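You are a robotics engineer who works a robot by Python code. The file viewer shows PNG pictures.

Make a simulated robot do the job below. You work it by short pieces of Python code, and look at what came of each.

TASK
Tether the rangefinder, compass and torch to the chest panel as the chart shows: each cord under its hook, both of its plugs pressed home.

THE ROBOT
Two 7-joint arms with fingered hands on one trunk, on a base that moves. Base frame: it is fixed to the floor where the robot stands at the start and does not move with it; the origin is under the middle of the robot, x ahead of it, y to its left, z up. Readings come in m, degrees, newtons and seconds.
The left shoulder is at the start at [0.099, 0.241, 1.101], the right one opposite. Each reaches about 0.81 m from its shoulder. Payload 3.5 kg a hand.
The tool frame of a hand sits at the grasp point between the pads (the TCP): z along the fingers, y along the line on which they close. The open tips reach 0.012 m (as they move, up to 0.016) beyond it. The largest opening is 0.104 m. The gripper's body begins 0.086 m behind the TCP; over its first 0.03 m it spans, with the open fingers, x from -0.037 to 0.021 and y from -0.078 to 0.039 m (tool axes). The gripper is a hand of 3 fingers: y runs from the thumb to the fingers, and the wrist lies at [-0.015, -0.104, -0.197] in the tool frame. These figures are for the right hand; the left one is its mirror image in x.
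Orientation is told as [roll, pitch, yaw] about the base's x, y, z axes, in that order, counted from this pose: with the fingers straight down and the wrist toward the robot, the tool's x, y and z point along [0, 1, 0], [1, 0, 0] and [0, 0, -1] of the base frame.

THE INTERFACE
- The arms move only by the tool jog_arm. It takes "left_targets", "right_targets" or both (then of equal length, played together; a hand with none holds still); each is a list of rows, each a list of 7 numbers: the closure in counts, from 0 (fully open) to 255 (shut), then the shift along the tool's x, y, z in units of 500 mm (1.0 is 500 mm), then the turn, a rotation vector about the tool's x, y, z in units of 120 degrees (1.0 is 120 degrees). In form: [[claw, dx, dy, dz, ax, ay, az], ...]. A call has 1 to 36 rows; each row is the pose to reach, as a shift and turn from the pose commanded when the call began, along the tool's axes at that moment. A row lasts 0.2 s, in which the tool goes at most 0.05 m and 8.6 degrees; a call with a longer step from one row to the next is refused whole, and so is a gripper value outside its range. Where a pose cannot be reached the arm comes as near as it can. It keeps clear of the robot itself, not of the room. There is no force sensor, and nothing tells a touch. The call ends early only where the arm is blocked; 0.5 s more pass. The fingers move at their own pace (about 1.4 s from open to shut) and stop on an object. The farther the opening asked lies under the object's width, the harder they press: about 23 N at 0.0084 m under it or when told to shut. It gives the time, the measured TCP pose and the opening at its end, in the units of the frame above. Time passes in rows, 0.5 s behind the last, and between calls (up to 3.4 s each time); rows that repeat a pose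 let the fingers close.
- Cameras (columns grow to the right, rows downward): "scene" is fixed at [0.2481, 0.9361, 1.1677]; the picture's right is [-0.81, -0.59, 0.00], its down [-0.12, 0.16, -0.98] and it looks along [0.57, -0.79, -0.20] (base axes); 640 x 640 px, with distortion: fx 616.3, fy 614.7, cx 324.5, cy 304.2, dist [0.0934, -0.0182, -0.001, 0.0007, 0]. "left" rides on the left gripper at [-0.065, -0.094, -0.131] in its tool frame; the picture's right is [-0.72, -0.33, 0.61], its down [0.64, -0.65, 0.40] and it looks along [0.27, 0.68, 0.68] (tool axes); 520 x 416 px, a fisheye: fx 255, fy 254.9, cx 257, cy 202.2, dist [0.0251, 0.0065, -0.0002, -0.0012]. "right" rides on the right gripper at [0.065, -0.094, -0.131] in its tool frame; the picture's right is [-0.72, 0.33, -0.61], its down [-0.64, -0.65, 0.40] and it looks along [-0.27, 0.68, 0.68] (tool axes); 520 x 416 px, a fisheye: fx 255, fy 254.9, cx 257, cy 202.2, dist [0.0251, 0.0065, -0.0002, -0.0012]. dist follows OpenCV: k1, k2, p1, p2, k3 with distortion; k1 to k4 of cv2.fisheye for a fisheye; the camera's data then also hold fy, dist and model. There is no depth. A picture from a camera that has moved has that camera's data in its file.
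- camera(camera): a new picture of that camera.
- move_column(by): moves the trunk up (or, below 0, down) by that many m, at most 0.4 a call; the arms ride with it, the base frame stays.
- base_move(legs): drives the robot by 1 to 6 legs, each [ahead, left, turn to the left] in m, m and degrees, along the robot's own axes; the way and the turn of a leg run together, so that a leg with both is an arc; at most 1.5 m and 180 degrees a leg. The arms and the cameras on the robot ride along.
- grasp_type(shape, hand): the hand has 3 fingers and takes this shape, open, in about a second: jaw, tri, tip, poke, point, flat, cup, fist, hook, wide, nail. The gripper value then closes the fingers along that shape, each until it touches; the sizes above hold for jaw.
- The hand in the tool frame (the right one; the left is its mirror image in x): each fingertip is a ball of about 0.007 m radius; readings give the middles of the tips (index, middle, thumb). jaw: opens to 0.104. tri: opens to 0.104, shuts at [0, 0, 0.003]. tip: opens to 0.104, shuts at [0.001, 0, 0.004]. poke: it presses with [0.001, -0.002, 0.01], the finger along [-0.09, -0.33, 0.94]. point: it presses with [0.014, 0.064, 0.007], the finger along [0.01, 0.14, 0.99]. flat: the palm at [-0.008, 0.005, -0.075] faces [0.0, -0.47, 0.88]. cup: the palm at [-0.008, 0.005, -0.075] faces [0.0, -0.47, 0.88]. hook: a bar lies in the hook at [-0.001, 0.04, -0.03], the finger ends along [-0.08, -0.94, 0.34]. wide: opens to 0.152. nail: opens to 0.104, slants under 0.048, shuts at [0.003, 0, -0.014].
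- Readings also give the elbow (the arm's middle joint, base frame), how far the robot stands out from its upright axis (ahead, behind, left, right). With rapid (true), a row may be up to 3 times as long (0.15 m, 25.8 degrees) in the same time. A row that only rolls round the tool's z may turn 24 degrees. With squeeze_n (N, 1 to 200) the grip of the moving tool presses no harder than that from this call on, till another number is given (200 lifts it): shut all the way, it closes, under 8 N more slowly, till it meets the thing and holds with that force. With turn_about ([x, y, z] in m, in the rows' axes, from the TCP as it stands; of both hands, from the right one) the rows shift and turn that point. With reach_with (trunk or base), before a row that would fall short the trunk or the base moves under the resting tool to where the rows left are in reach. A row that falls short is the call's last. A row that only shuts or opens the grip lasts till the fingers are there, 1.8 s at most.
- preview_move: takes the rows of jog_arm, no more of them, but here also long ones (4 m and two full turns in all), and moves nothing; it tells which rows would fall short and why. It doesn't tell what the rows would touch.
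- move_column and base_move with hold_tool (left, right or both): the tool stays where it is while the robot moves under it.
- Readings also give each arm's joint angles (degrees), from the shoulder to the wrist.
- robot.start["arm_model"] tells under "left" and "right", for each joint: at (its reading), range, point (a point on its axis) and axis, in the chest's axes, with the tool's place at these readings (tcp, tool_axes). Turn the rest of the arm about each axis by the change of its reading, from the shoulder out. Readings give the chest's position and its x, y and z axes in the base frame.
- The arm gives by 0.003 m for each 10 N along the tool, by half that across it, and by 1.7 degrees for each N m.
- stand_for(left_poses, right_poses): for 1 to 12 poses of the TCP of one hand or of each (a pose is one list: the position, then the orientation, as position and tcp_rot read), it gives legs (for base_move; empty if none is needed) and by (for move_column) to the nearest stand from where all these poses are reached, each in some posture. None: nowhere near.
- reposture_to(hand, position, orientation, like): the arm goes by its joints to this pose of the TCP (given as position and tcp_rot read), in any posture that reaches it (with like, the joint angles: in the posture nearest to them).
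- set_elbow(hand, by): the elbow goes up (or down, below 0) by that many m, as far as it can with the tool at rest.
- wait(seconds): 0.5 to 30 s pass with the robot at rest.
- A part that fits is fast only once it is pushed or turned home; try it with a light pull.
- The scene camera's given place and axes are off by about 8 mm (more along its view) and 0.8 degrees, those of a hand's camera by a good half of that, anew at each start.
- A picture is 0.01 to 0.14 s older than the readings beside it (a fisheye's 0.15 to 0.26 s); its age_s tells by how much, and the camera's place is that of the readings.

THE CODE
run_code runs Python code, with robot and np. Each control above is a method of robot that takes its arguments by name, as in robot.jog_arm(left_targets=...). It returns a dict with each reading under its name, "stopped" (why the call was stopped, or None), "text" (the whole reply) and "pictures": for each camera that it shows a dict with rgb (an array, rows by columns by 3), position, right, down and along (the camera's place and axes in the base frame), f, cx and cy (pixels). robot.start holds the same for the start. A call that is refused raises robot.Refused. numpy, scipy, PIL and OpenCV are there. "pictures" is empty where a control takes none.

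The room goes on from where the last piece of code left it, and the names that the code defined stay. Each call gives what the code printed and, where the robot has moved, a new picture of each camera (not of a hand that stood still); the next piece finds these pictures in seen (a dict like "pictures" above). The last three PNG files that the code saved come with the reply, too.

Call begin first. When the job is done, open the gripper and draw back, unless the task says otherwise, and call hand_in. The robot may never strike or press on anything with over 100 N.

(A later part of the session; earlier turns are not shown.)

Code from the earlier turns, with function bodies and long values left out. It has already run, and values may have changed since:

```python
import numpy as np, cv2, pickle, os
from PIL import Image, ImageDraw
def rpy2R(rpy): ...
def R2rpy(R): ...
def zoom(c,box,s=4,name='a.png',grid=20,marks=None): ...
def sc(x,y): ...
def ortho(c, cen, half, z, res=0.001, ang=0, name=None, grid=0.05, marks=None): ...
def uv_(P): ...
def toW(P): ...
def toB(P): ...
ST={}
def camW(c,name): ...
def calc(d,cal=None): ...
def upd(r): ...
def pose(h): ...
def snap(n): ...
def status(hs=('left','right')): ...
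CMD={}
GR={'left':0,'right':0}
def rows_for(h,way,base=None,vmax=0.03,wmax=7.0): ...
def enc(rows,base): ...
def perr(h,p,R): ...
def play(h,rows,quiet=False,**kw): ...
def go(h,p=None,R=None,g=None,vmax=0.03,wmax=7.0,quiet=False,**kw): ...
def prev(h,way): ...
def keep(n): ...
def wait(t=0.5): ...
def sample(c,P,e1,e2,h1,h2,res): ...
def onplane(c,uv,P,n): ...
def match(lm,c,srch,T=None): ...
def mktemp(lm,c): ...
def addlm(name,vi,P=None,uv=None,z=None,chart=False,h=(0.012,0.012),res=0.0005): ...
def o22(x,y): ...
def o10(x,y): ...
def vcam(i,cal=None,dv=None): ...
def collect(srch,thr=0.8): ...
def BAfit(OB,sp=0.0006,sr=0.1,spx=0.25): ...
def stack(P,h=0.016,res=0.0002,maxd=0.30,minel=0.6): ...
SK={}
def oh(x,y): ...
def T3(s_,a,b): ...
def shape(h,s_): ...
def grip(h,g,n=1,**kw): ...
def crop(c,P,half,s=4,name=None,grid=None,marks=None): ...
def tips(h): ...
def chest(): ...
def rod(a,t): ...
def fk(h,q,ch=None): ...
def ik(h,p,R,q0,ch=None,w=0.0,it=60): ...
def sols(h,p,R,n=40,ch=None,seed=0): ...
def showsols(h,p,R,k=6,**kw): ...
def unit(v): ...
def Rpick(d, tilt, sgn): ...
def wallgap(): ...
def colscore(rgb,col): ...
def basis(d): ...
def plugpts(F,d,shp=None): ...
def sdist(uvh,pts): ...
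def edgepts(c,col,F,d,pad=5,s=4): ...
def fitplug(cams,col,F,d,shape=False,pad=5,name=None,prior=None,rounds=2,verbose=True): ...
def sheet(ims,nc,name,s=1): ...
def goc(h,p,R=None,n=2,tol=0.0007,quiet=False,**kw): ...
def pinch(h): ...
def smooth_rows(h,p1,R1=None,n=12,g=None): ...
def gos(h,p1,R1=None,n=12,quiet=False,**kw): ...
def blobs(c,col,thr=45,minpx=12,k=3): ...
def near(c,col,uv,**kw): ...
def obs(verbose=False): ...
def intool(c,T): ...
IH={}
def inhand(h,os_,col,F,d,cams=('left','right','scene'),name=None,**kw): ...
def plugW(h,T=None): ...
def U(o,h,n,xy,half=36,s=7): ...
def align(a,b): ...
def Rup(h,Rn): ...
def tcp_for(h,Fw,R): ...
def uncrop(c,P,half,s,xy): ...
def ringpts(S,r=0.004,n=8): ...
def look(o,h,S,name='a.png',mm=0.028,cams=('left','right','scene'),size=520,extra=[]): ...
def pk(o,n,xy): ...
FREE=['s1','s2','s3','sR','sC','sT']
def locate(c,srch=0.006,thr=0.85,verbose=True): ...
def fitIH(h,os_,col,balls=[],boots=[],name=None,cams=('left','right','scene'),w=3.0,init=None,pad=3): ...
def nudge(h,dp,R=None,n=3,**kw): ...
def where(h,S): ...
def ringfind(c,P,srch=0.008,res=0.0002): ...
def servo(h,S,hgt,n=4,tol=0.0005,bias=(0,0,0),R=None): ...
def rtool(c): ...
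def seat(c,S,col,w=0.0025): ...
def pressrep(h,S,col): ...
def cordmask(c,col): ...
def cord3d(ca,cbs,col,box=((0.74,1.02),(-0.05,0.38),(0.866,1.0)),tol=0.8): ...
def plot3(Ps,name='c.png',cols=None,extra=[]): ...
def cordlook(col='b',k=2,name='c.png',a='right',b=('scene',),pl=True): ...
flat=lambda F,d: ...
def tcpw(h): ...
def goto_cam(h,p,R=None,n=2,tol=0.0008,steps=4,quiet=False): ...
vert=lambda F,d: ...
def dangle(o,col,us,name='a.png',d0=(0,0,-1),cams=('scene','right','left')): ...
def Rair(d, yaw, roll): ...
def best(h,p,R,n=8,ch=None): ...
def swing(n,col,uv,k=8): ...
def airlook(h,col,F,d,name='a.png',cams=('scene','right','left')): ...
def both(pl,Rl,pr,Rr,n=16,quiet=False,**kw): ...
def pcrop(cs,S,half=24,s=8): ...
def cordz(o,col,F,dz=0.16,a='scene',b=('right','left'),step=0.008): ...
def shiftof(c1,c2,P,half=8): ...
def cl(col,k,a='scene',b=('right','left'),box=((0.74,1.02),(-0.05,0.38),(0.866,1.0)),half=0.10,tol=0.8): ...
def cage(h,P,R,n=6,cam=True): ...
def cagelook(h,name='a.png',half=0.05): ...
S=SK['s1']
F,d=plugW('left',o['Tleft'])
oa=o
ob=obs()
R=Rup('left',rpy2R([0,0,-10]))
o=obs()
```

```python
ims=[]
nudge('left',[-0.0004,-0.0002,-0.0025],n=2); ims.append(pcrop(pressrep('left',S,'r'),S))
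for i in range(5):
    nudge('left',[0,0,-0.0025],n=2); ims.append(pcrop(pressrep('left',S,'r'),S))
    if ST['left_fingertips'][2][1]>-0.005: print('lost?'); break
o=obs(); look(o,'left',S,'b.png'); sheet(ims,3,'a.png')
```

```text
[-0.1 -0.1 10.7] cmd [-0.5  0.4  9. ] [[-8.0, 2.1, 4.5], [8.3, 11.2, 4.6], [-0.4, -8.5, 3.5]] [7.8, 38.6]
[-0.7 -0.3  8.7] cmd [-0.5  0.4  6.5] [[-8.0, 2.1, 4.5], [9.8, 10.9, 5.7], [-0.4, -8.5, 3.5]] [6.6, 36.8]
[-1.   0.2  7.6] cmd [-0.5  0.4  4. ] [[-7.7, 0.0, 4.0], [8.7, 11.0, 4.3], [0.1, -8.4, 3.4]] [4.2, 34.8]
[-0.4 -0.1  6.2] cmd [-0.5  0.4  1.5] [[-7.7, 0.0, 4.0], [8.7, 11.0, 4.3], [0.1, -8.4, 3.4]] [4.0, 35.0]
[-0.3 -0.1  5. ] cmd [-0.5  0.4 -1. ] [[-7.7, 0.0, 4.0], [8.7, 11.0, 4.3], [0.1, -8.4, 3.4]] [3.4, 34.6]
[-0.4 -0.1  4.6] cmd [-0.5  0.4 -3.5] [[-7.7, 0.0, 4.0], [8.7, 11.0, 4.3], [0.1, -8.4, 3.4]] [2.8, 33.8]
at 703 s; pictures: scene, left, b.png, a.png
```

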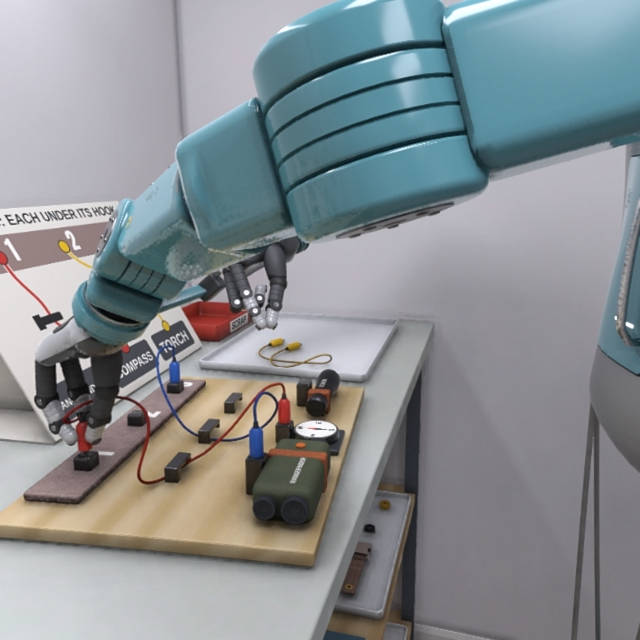

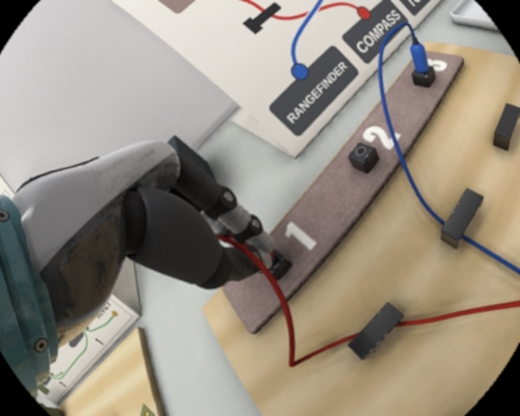

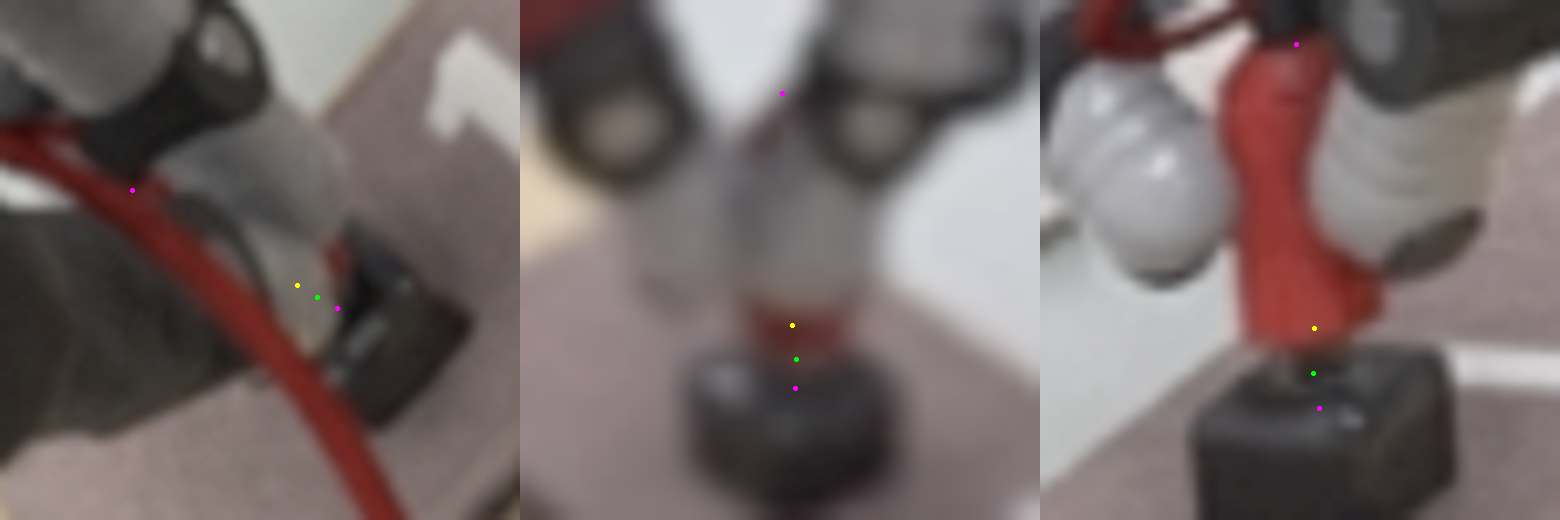

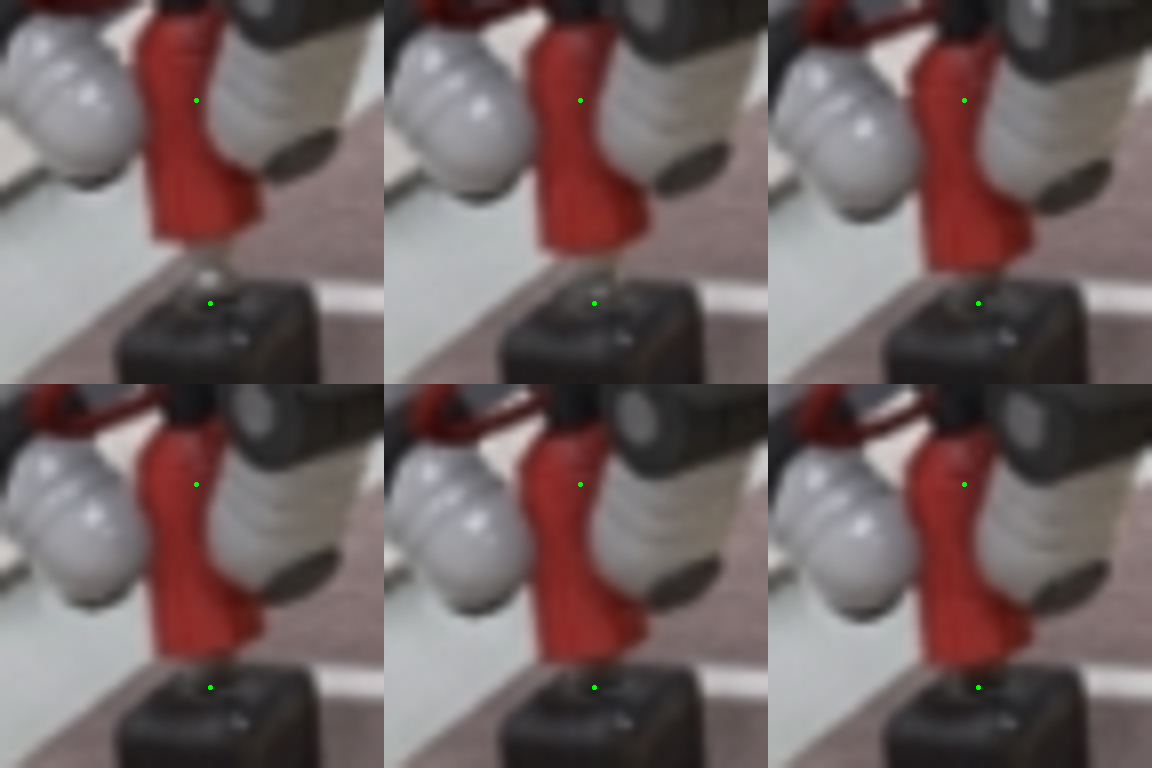

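```python
ims=[]
for i in range(5):
    nudge('left',[-0.0004,-0.0002,-0.002] if i<2 else [0,0,-0.002],n=2); cs=pressrep('left',S,'r'); ims.append(pcrop(cs,S))
    if ST['left_fingertips'][2][1]>-0.005: print('lost?'); break
    if seat(cs,S,'r')[1]<29: break
o=obs(); look(o,'left',S,'b.png'); sheet(ims,3,'a.png')
```

```text
[-0.  -0.2  3.7] cmd [-0.9  0.2 -5.5] [[-7.7, 0.0, 4.0], [9.4, 10.8, 4.5], [0.1, -8.4, 3.4]] [2.6, 33.6]
[ 0.4 -0.1  2.8] cmd [-1.3  0.  -7.5] [[-8.1, -1.0, 3.5], [9.1, 9.6, 3.7], [0.1, -8.4, 3.4]] [2.2, 33.2]
[-0.6  0.1 -1.6] cmd [-1.3  0.  -9.5] [[-8.1, -1.0, 3.5], [9.1, 9.6, 3.7], [-0.4, -9.6, 3.0]] [-2.6, 28.6]
at 705 s; pictures: scene, left, b.png, a.png
```

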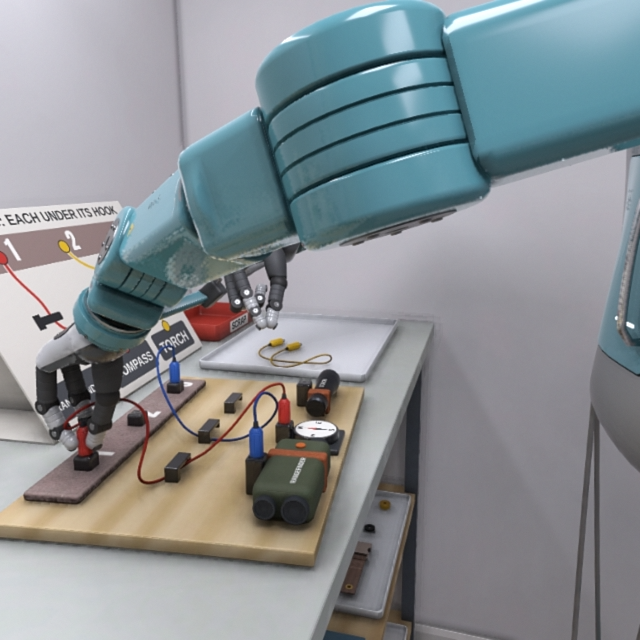

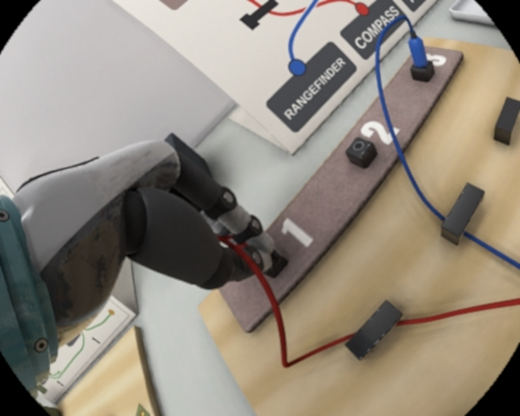

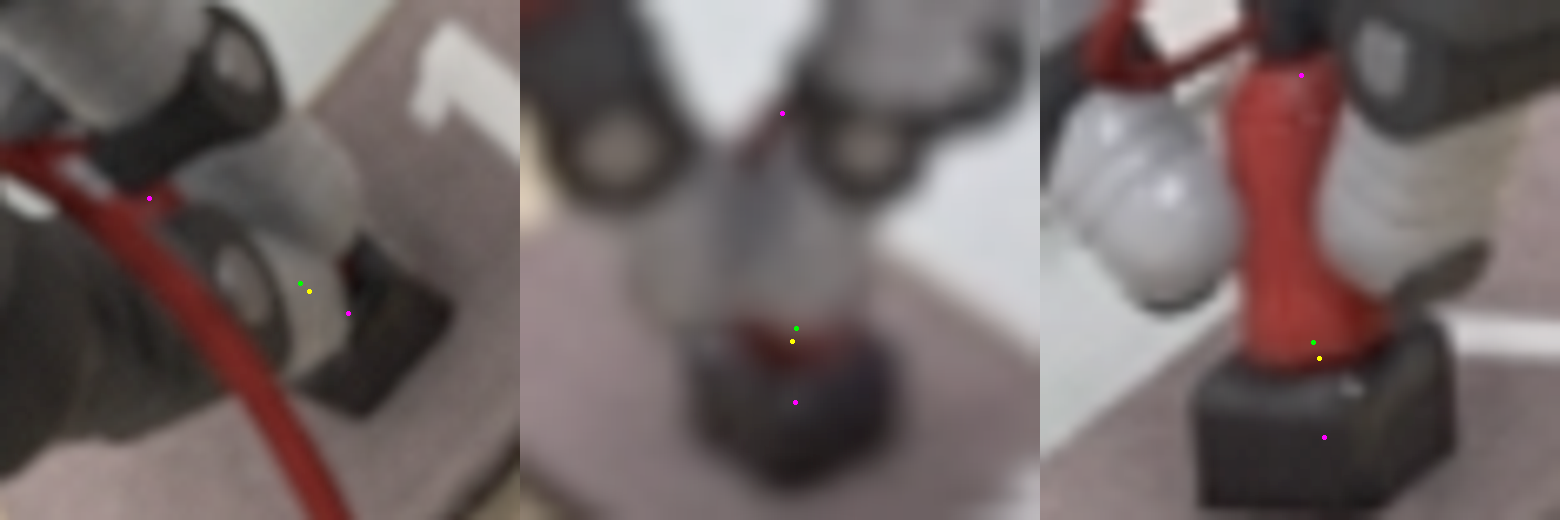

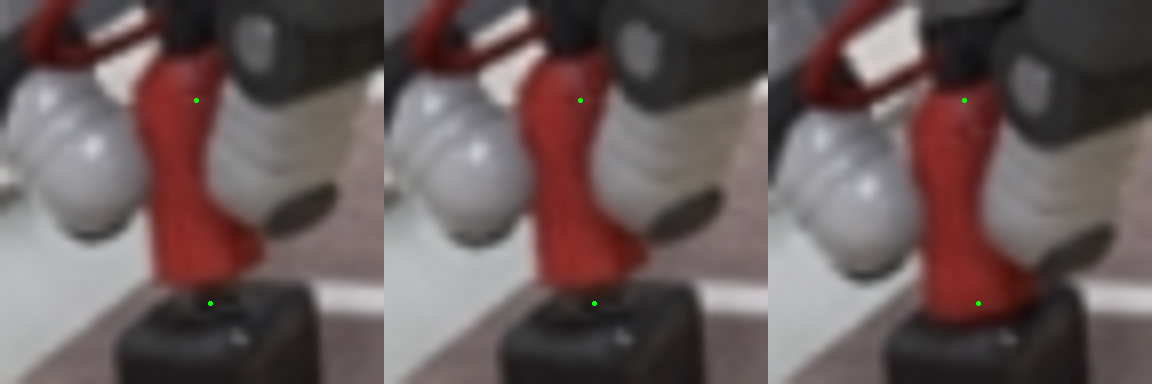

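```python
ims=[]
for dz in(-0.0025,0.005,0.004,0.003,0.002,-0.003):
    nudge('left',[0,0,dz],n=2); ims.append(pcrop(pressrep('left',S,'r'),S))
grip('left',190,n=3); ims.append(pcrop(pressrep('left',S,'r'),S))
sheet(ims,4,'a.png')
o=obs(); ims=[crop(o[n],S+[-0.01,0.0,0.04],h_,6).resize((640,640),Image.BICUBIC) for n,h_ in(('scene',60),('right',40),('left',90))]; sheet(ims,3,'b.png')
```

```text
[-0.5  0.1 -1.7] cmd [ -1.3   0.  -12. ] [[-8.1, -1.0, 3.5], [9.1, 9.6, 3.7], [-0.4, -9.6, 3.0]] [-2.8, 28.6]
[-0.6  0.1 -1.7] cmd [-1.3  0.  -7. ] [[-8.1, -1.0, 3.5], [9.1, 11.4, 5.5], [-0.1, -8.2, 2.4]] [-2.8, 28.6]
[-1.1  0.4 -1.3] cmd [-1.3  0.  -3. ] [[-8.1, -1.0, 3.5], [9.1, 11.4, 5.5], [-0.1, -8.2, 2.4]] [-2.8, 28.4]
[-1.6  0.6 -0.1] cmd [-1.3  0.   0. ] [[-8.1, -1.0, 3.5], [9.1, 11.4, 5.5], [-0.1, -8.2, 2.4]] [-2.6, 28.4]
[-1.9  0.5  0.4] cmd [-1.3  0.   2. ] [[-8.1, -1.0, 3.5], [9.1, 11.4, 5.5], [-0.1, -8.2, 2.4]] [-2.4, 28.4]
[-1.2  0.4 -0. ] cmd [-1.3  0.  -1. ] [[-8.1, -1.0, 3.5], [9.1, 11.4, 5.5], [-0.1, -8.2, 2.4]] [-2.4, 28.6]
left g 190 gap 0.0274 tips [[-9.2, 19.4, 3.9], [8.1, 21.7, 4.2], [0.2, -22.0, 3.3]]
[-0.9 -1.2  0.8] cmd [-1.3  0.  -1. ] [[-9.2, 19.4, 3.9], [8.1, 21.7, 4.2], [0.2, -22.0, 3.3]] [-2.0, 29.0]
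at 710 s; pictures: scene, left, a.png, b.png
```

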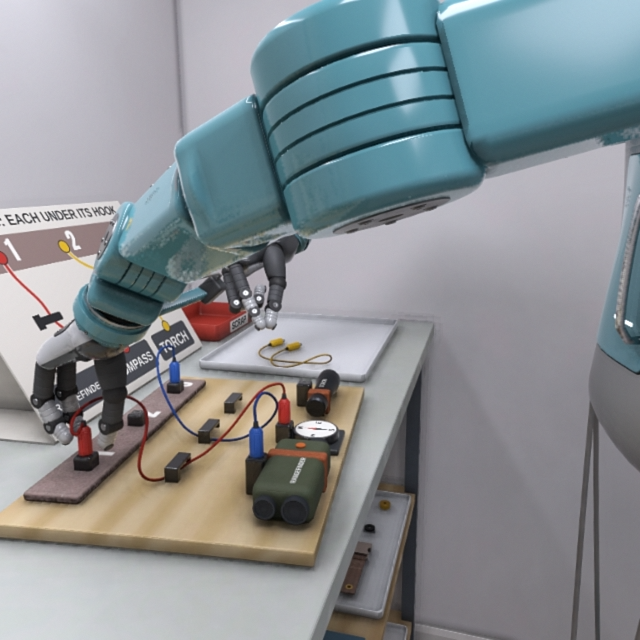

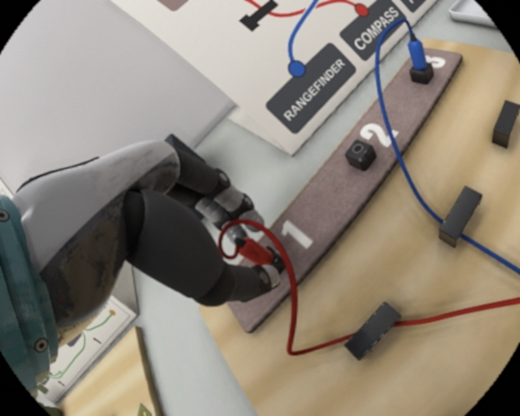

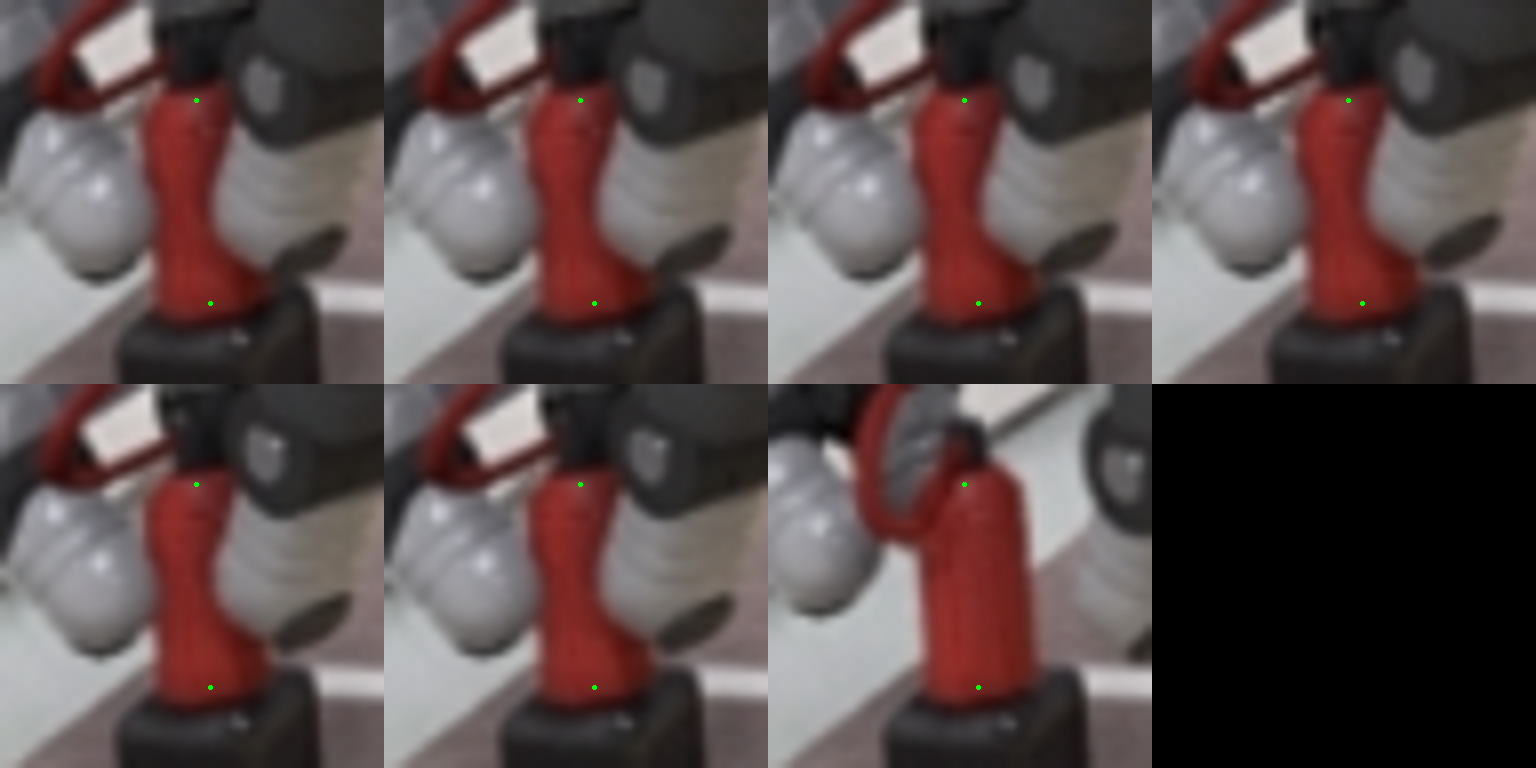

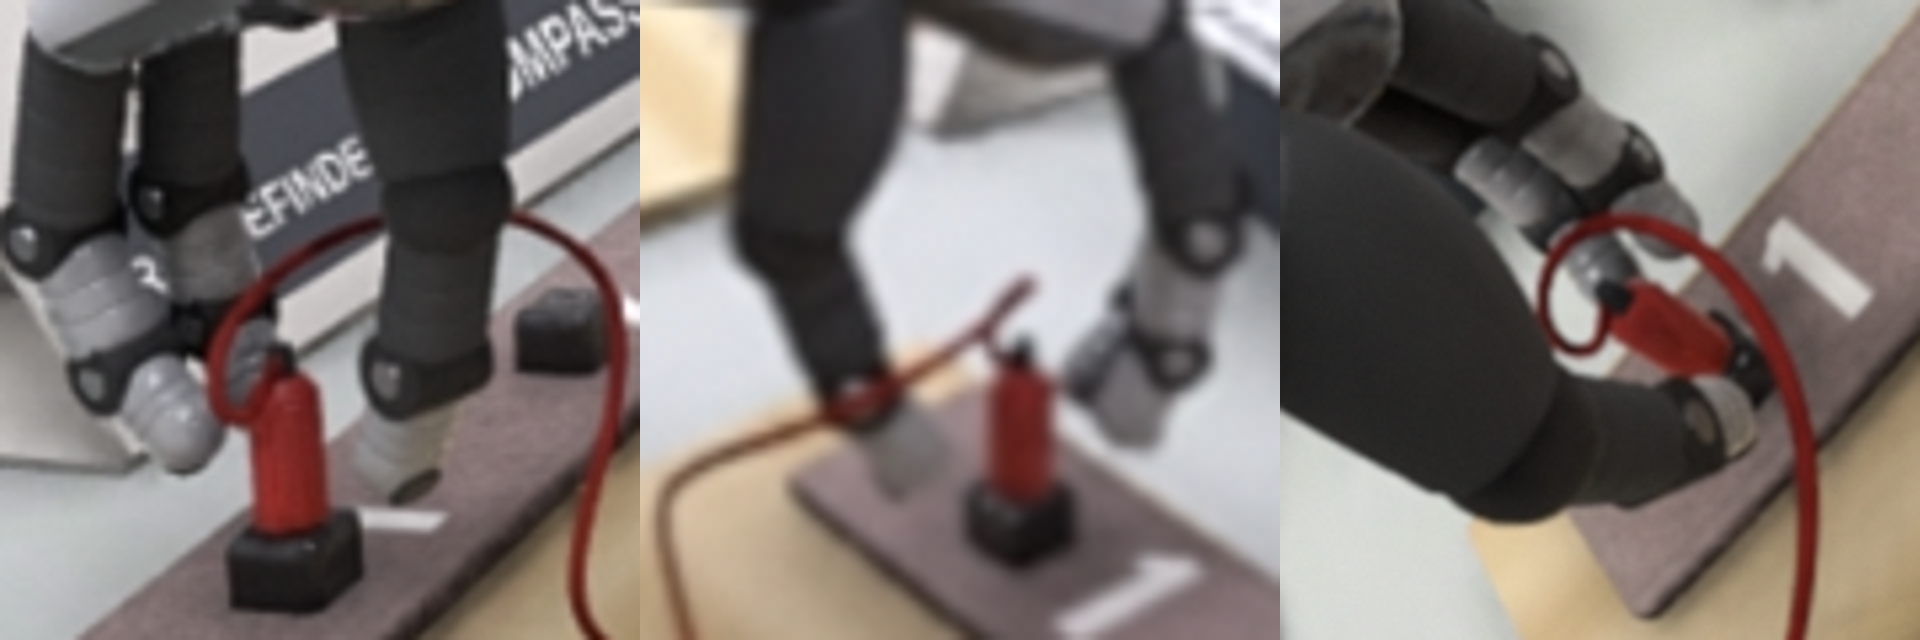

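```python
FREE.remove('s1')
grip('left',165,n=2)
nudge('left',[-0.002,0.004,0.03],n=8); nudge('left',[-0.005,0.015,0.05],n=8)
gos('left',[0.88,0.30,1.08],rpy2R([-10,-10,-30]),n=10)
wait(2)
o,Pc=cl('r',1,half=0.10)
print({k:seat(o['scene'],SK[k],c_) for k,c_ in(('s1','r'),('sC','r'),('s3','b'),('sR','b'))})
sheet([pcrop(o['scene'],SK[k]) for k in('s1','sC','s3','sR')],4,'b.png')
```

```text
left g 165 gap 0.0363 tips [[-8.2, 25.3, 4.0], [8.3, 26.0, 3.9], [0.0, -25.6, 3.1]]
left at [0.8805 0.3    1.0812] err mm [ 0.5 -0.   1.2] deg [ 0.   0.2 -0. ] gap 0.0363 elb [0.58 0.6  1.25] q [ 92  51 -88  97  82 -43  22]
{'s1': (np.float64(-2.0), np.float64(29.4)), 'sC': (np.float64(-2.4), np.float64(27.2)), 's3': (np.float64(-1.4), np.float64(27.8)), 'sR': (np.float64(-2.4), np.float64(27.4))}
at 719 s; pictures: scene, left, c.png, a.png, b.png
```

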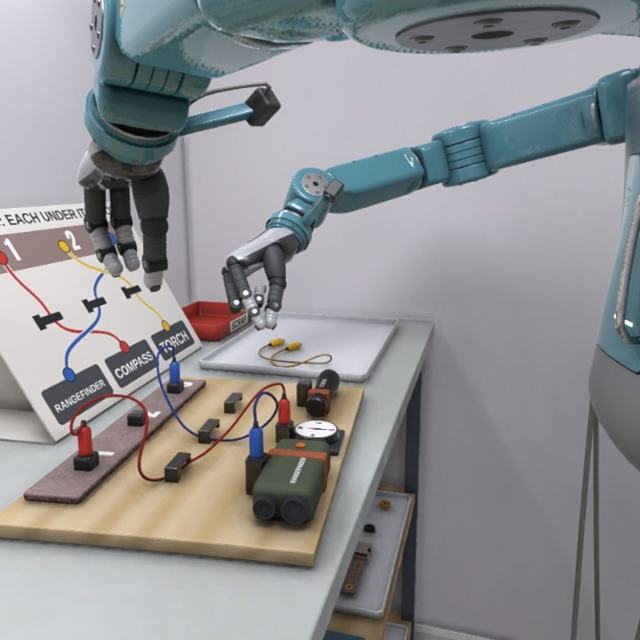

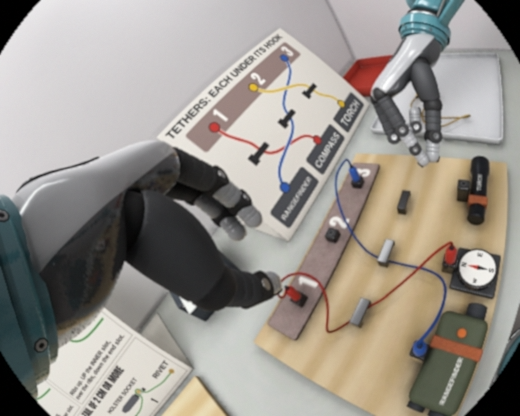

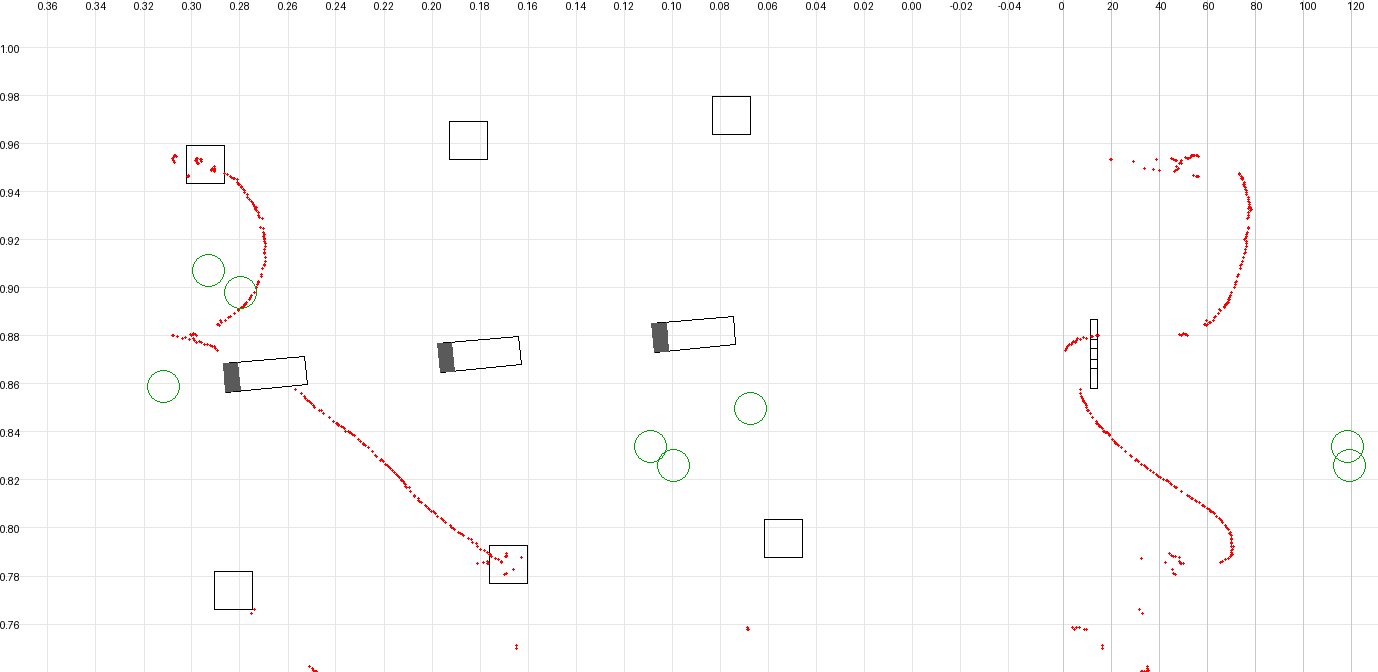

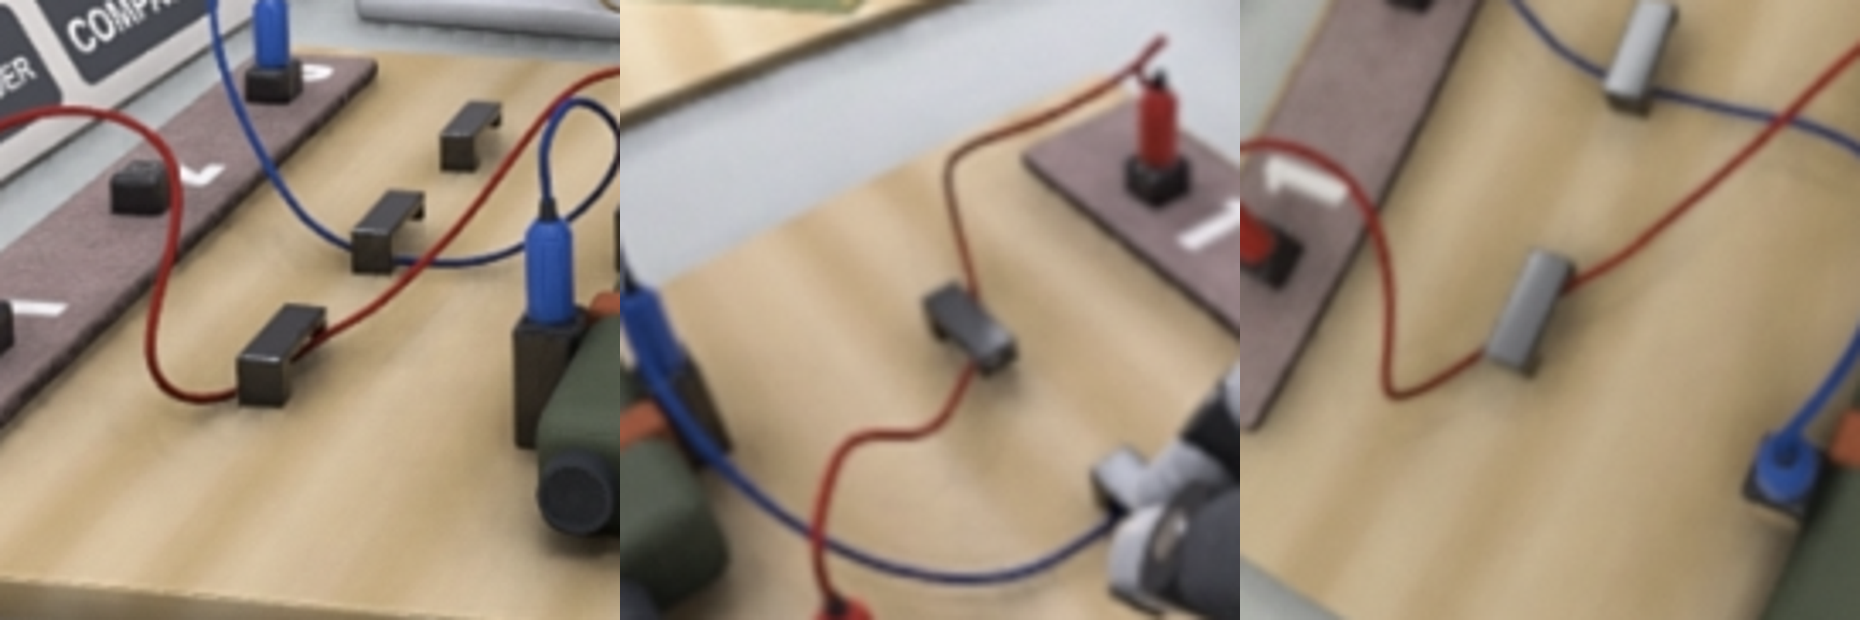

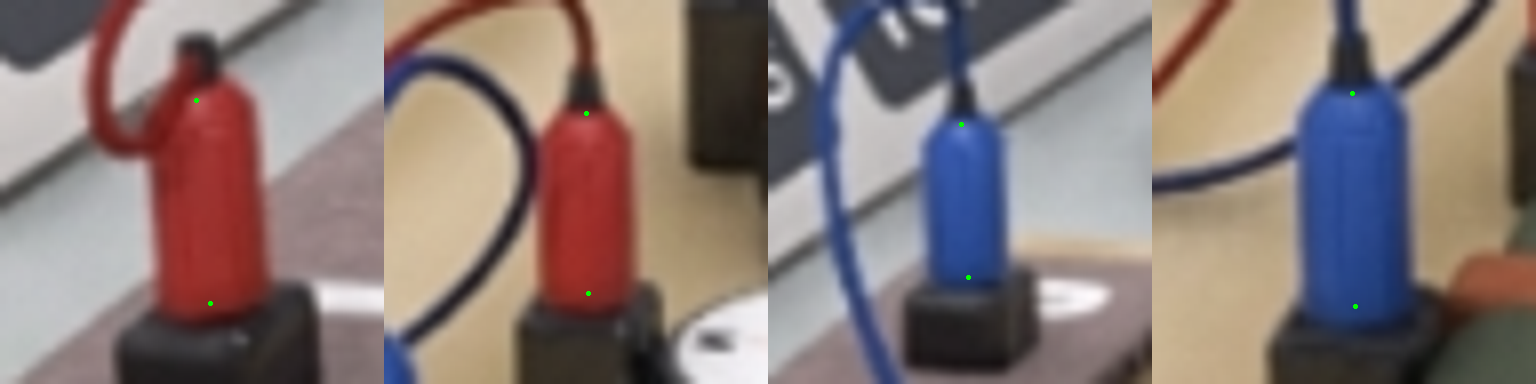

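```python
Pb=cord3d(o['scene'],[o['left']],'b',tol=0.6); plot3([Pb],'c.png')
print(best('right',[0.90,-0.23,0.866],rpy2R([0,-3,-23])),best('right',[0.94,-0.245,0.866],rpy2R([0,-3,-23])))
gos('left',[0.78,0.22,1.12],rpy2R([-20,-10,-40]),n=12)
gos('right',[0.83,0.04,1.05],rpy2R([25,0,20]),n=8)
shape('right','jaw')
GR['right']=150
gos('right',[0.88,-0.23,0.99],rpy2R([5,-3,-20]),n=16, squeeze_n=10); print('wall',wallgap())
o=obs()
ims=[crop(o[n],np.array([0.90,-0.20,0.87]),h_,6).resize((640,640),Image.BICUBIC) for n,h_ in(('scene',50),('right',110),('left',45))]; sheet(ims,3,'a.png'); status()
```

```text
(62, [66, 49, -85, 79, 33, -52, 76]) (62, [65, 42, -78, 64, 36, -48, 64])
left at [0.7813 0.2217 1.1214] err mm [1.3 1.7 1.4] deg [0.1 0.  0. ] gap 0.0363 elb [0.57 0.6  1.26] q [ 94  52 -85 113  91 -44  26]
right at [0.8313 0.0411 1.0506] err mm [1.3 1.1 0.6] deg [-0. -0. -0.] gap 0.0001 elb [ 0.59 -0.3   1.31] q [ 109   43 -116  103   86  -29   52]
right at [ 0.8824 -0.2276  0.9884] err mm [ 2.4  2.4 -1.6] deg [-0.  -0.1 -0. ] gap 0.0433 elb [ 0.54 -0.35  1.28] q [ 104   59 -120   97   51  -48   81]
wall 0.11347616449488629
left [0.7809 0.222  1.121 ] rpy [-19.9  -9.9 -40. ] gap 0.0363 tri elb [0.57  0.597 1.264] q [93.1, 52.3, -85.0, 113.0, 90.3, -43.3, 26.0]
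right [ 0.8824 -0.2276  0.9884] rpy [  5.   -3.1 -20. ] gap 0.0433 jaw elb [ 0.538 -0.348  1.282] q [104.5, 58.7, -119.9, 96.9, 50.7, -47.8, 81.1]
t 728.7 base [0.3119 0.1365] -0.2 chest [0.3404 0.1372 1.2685] travel [-0.358, 0.396]
at 729 s; pictures: scene, right, left, c.png, a.png
```

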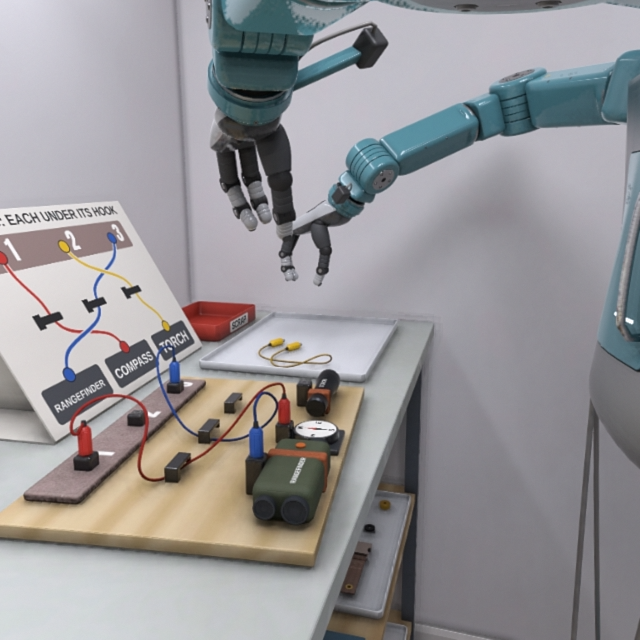

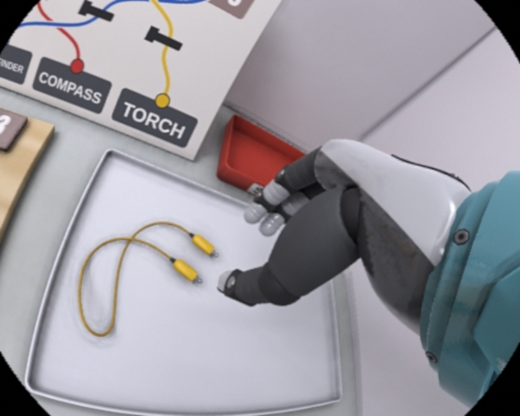

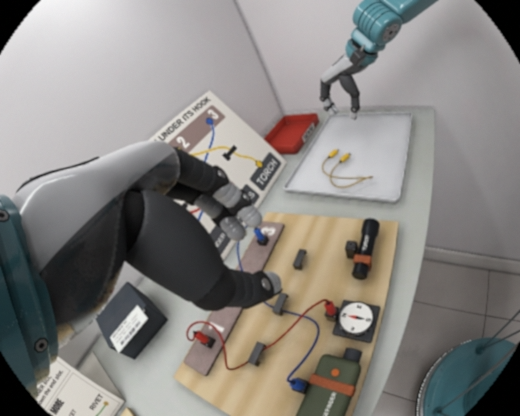

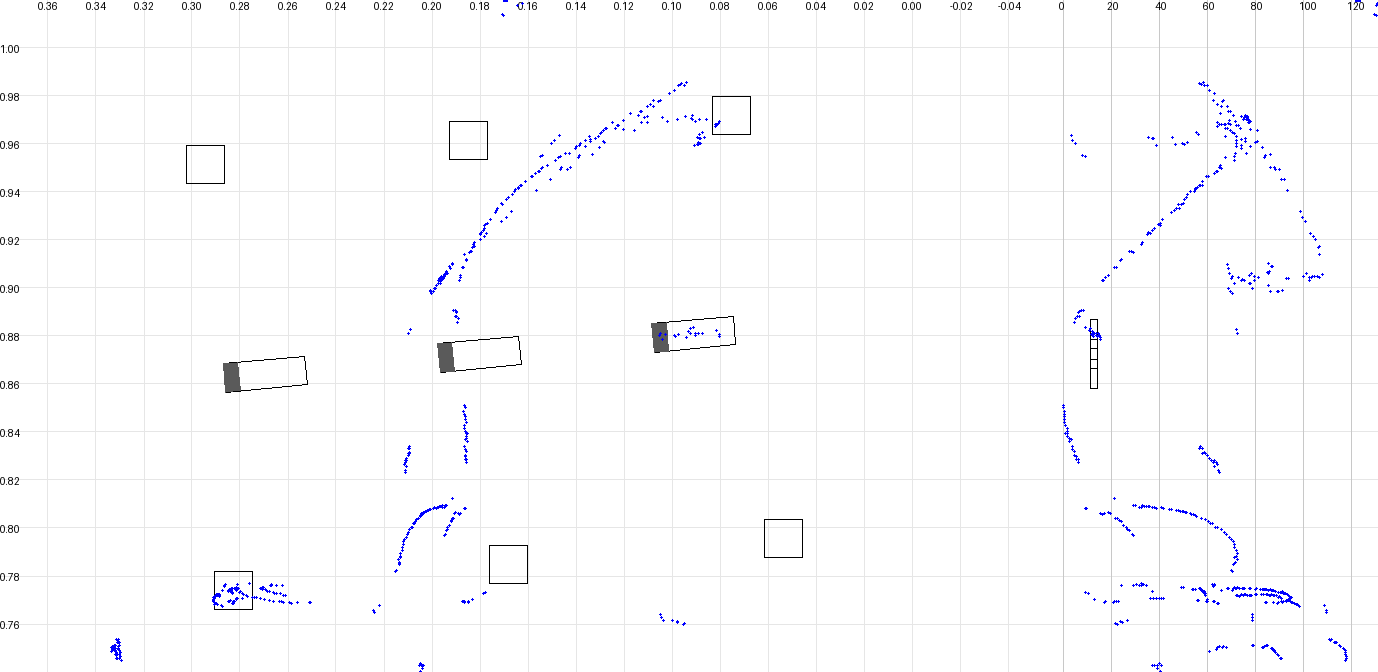

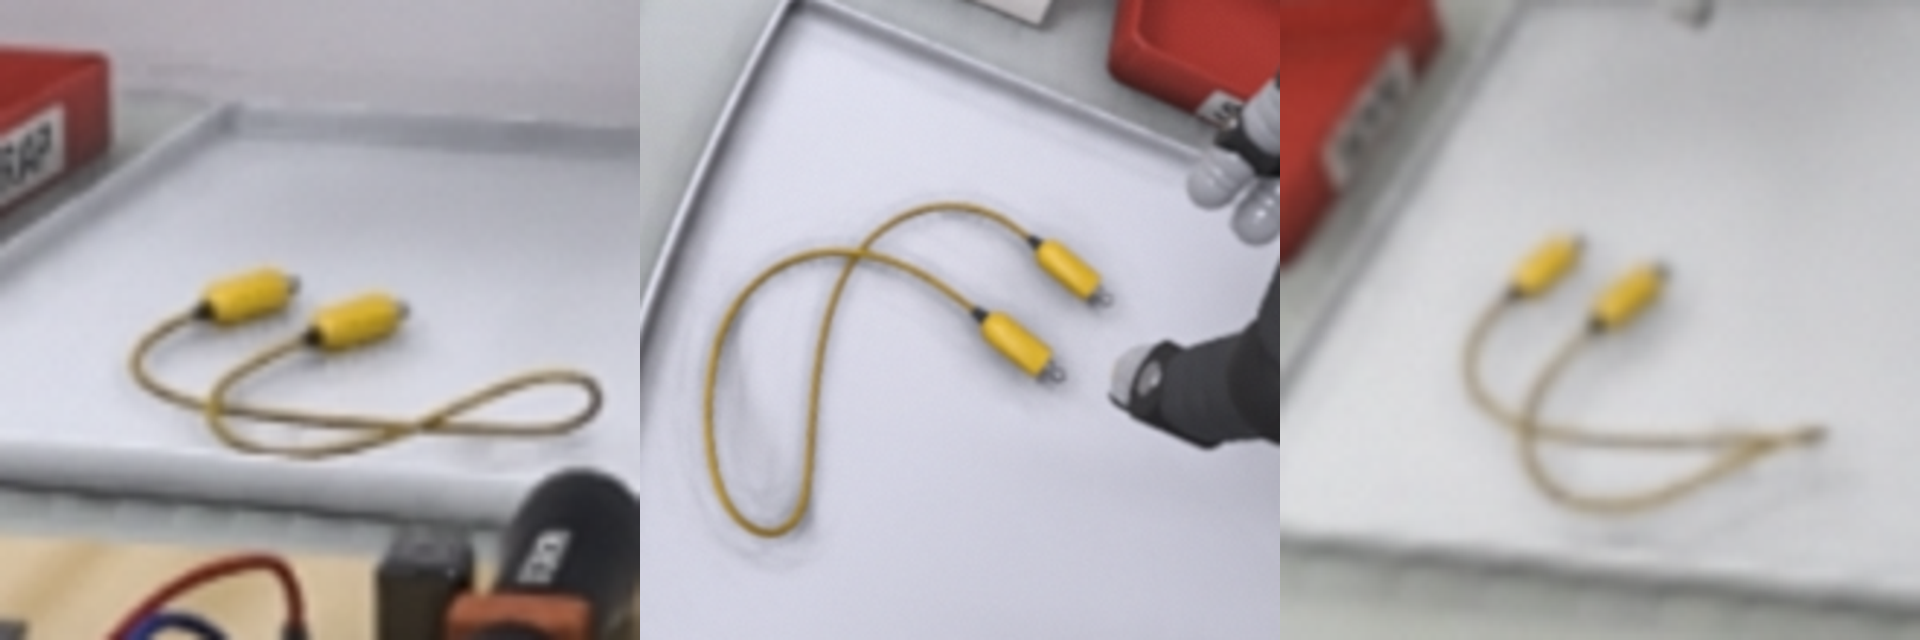

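```python
cams=[o['scene'],o['right'],o['left']]
Fy,dy=fitplug(cams,'y',[0.8965,-0.2367,0.8622],[-0.39,-0.92,0],prior=flat,name='b.png')
Fy2,dy2=fitplug(cams,'y',[0.936,-0.254,0.8622],[-0.39,-0.92,0],prior=flat)
yaw=np.degrees(np.arctan2(dy[1],dy[0]))+90; print(yaw)
Rp=rpy2R([0,-3,yaw]); pp=Fy-0.0125*dy; pp[2]=0.8665
GR['right']=190
goto_cam('right',pp+[0,0,0.035],Rp,steps=10)
o=obs(); Fy,dy=fitplug([o['scene'],o['right']],'y',Fy,dy,prior=flat,name='b.png')
T=o['Tright']; print(np.round(o['tipsright']*1000,1).tolist(),'plug in tool',np.round(T[1].T@(Fy-T[0])*1000,1),np.round(T[1].T@dy,3),o['right'].get('nlm'))
```

```text
plug y F [ 0.8955 -0.236   0.8626] d [-0.402 -0.916 -0.001] mid [ 0.9006 -0.2246  0.8626] n 3 med [0.56 0.19 0.68] 
plug y F [ 0.934  -0.2532  0.8626] d [-0.397 -0.918 -0.001] mid [ 0.939  -0.2417  0.8626] n 3 med [0.6  0.27 0.6 ] 
-23.7024730084257
right at [ 0.9009 -0.2244  0.9021] err mm [0.4 0.2 0.6] lm 1 elb [ 0.58 -0.31  1.24] q [  92   47 -121   84   42  -47   92]
plug y F [ 0.8961 -0.2372  0.8626] d [-0.414 -0.91  -0.001] mid [ 0.9013 -0.2259  0.8626] n 2 med [0.59 0.14] 
[[6.0, 19.8, 3.5], [-11.0, 21.6, 4.6], [0.1, -20.9, 2.7]] plug in tool [-14.2  -1.   39.8] [-1.    -0.019 -0.002] 1
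at 732 s; pictures: scene, right, b.png
```

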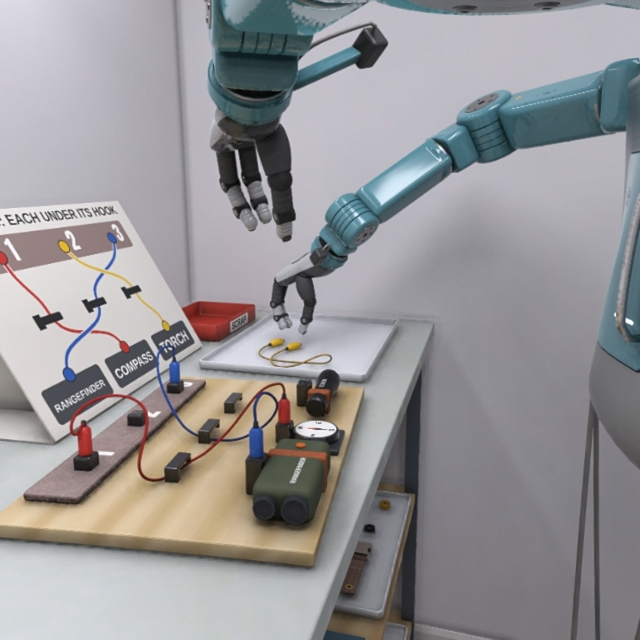

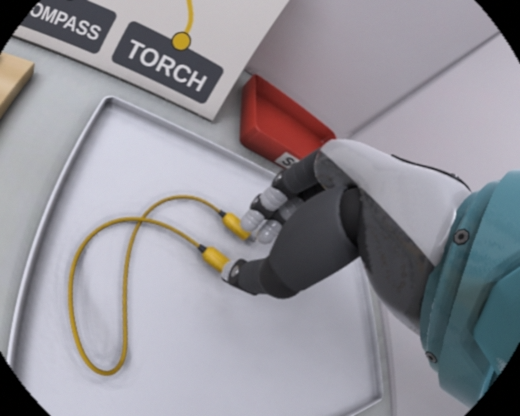

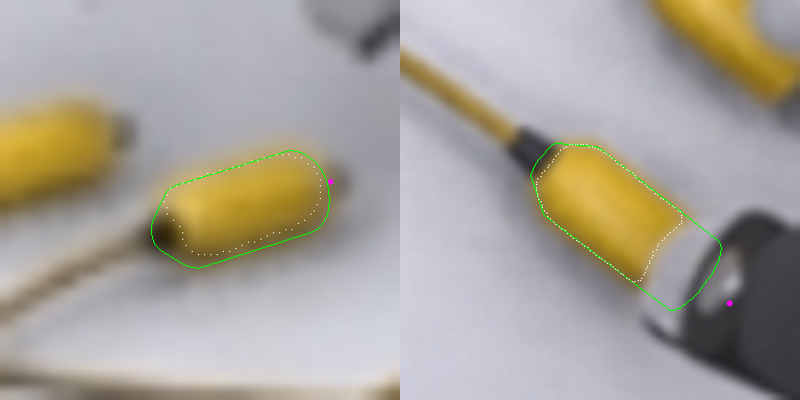

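```python
p0,R0_=CMD['right']; p1=p0+R0_@np.array([0.0,-0.0007,0])
gos('right',[p1[0],p1[1],0.873],n=8); gos('right',[p1[0],p1[1],0.8655],n=5)
o=obs(); T=o['Tright']; print(T[0],'plug in tool',np.round(T[1].T@(Fy-T[0])*1000,1))
i1=[crop(o[n],Fy-0.012*dy,h_,8).resize((480,480),Image.BICUBIC) for n,h_ in(('scene',25),('right',50))]
grip('right',255,n=6,squeeze_n=10)
nudge('right',[0,0,0.008],n=3); nudge('right',[0,0,0.022],n=5); wait(1)
print(np.round(np.array(ST['right_fingertips'])*1000,1).tolist())
o=obs(); i2=[crop(o[n],o['Tright'][0],h_,8).resize((480,480),Image.BICUBIC) for n,h_ in(('scene',25),('right',50))]
sheet(i1+i2,4,'a.png')
```

```text
right at [ 0.8996 -0.2248  0.8734] err mm [-0.3 -0.4  0.4] deg [ 0.  -0.2  0.2] gap 0.0265 elb [ 0.59 -0.3   1.23] q [  88   45 -120   80   40  -44   94]
right at [ 0.9003 -0.2243  0.8677] err mm [0.4 0.  2.2] deg [ 0.1 -0.3  0.2] gap 0.0265 elb [ 0.59 -0.3   1.22] q [  87   45 -120   79   39  -44   94]
[ 0.9015 -0.2245  0.8674] plug in tool [-13.9  -0.1   4.8]
right g 255 gap 0.0083 tips [[5.3, 10.0, 3.8], [-11.4, 10.7, 3.0], [-0.9, -11.7, 2.9]]
[[5.3, 10.0, 3.8], [-11.4, 10.7, 3.0], [-0.9, -11.7, 2.9]]
at 740 s; pictures: scene, right, a.png
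```

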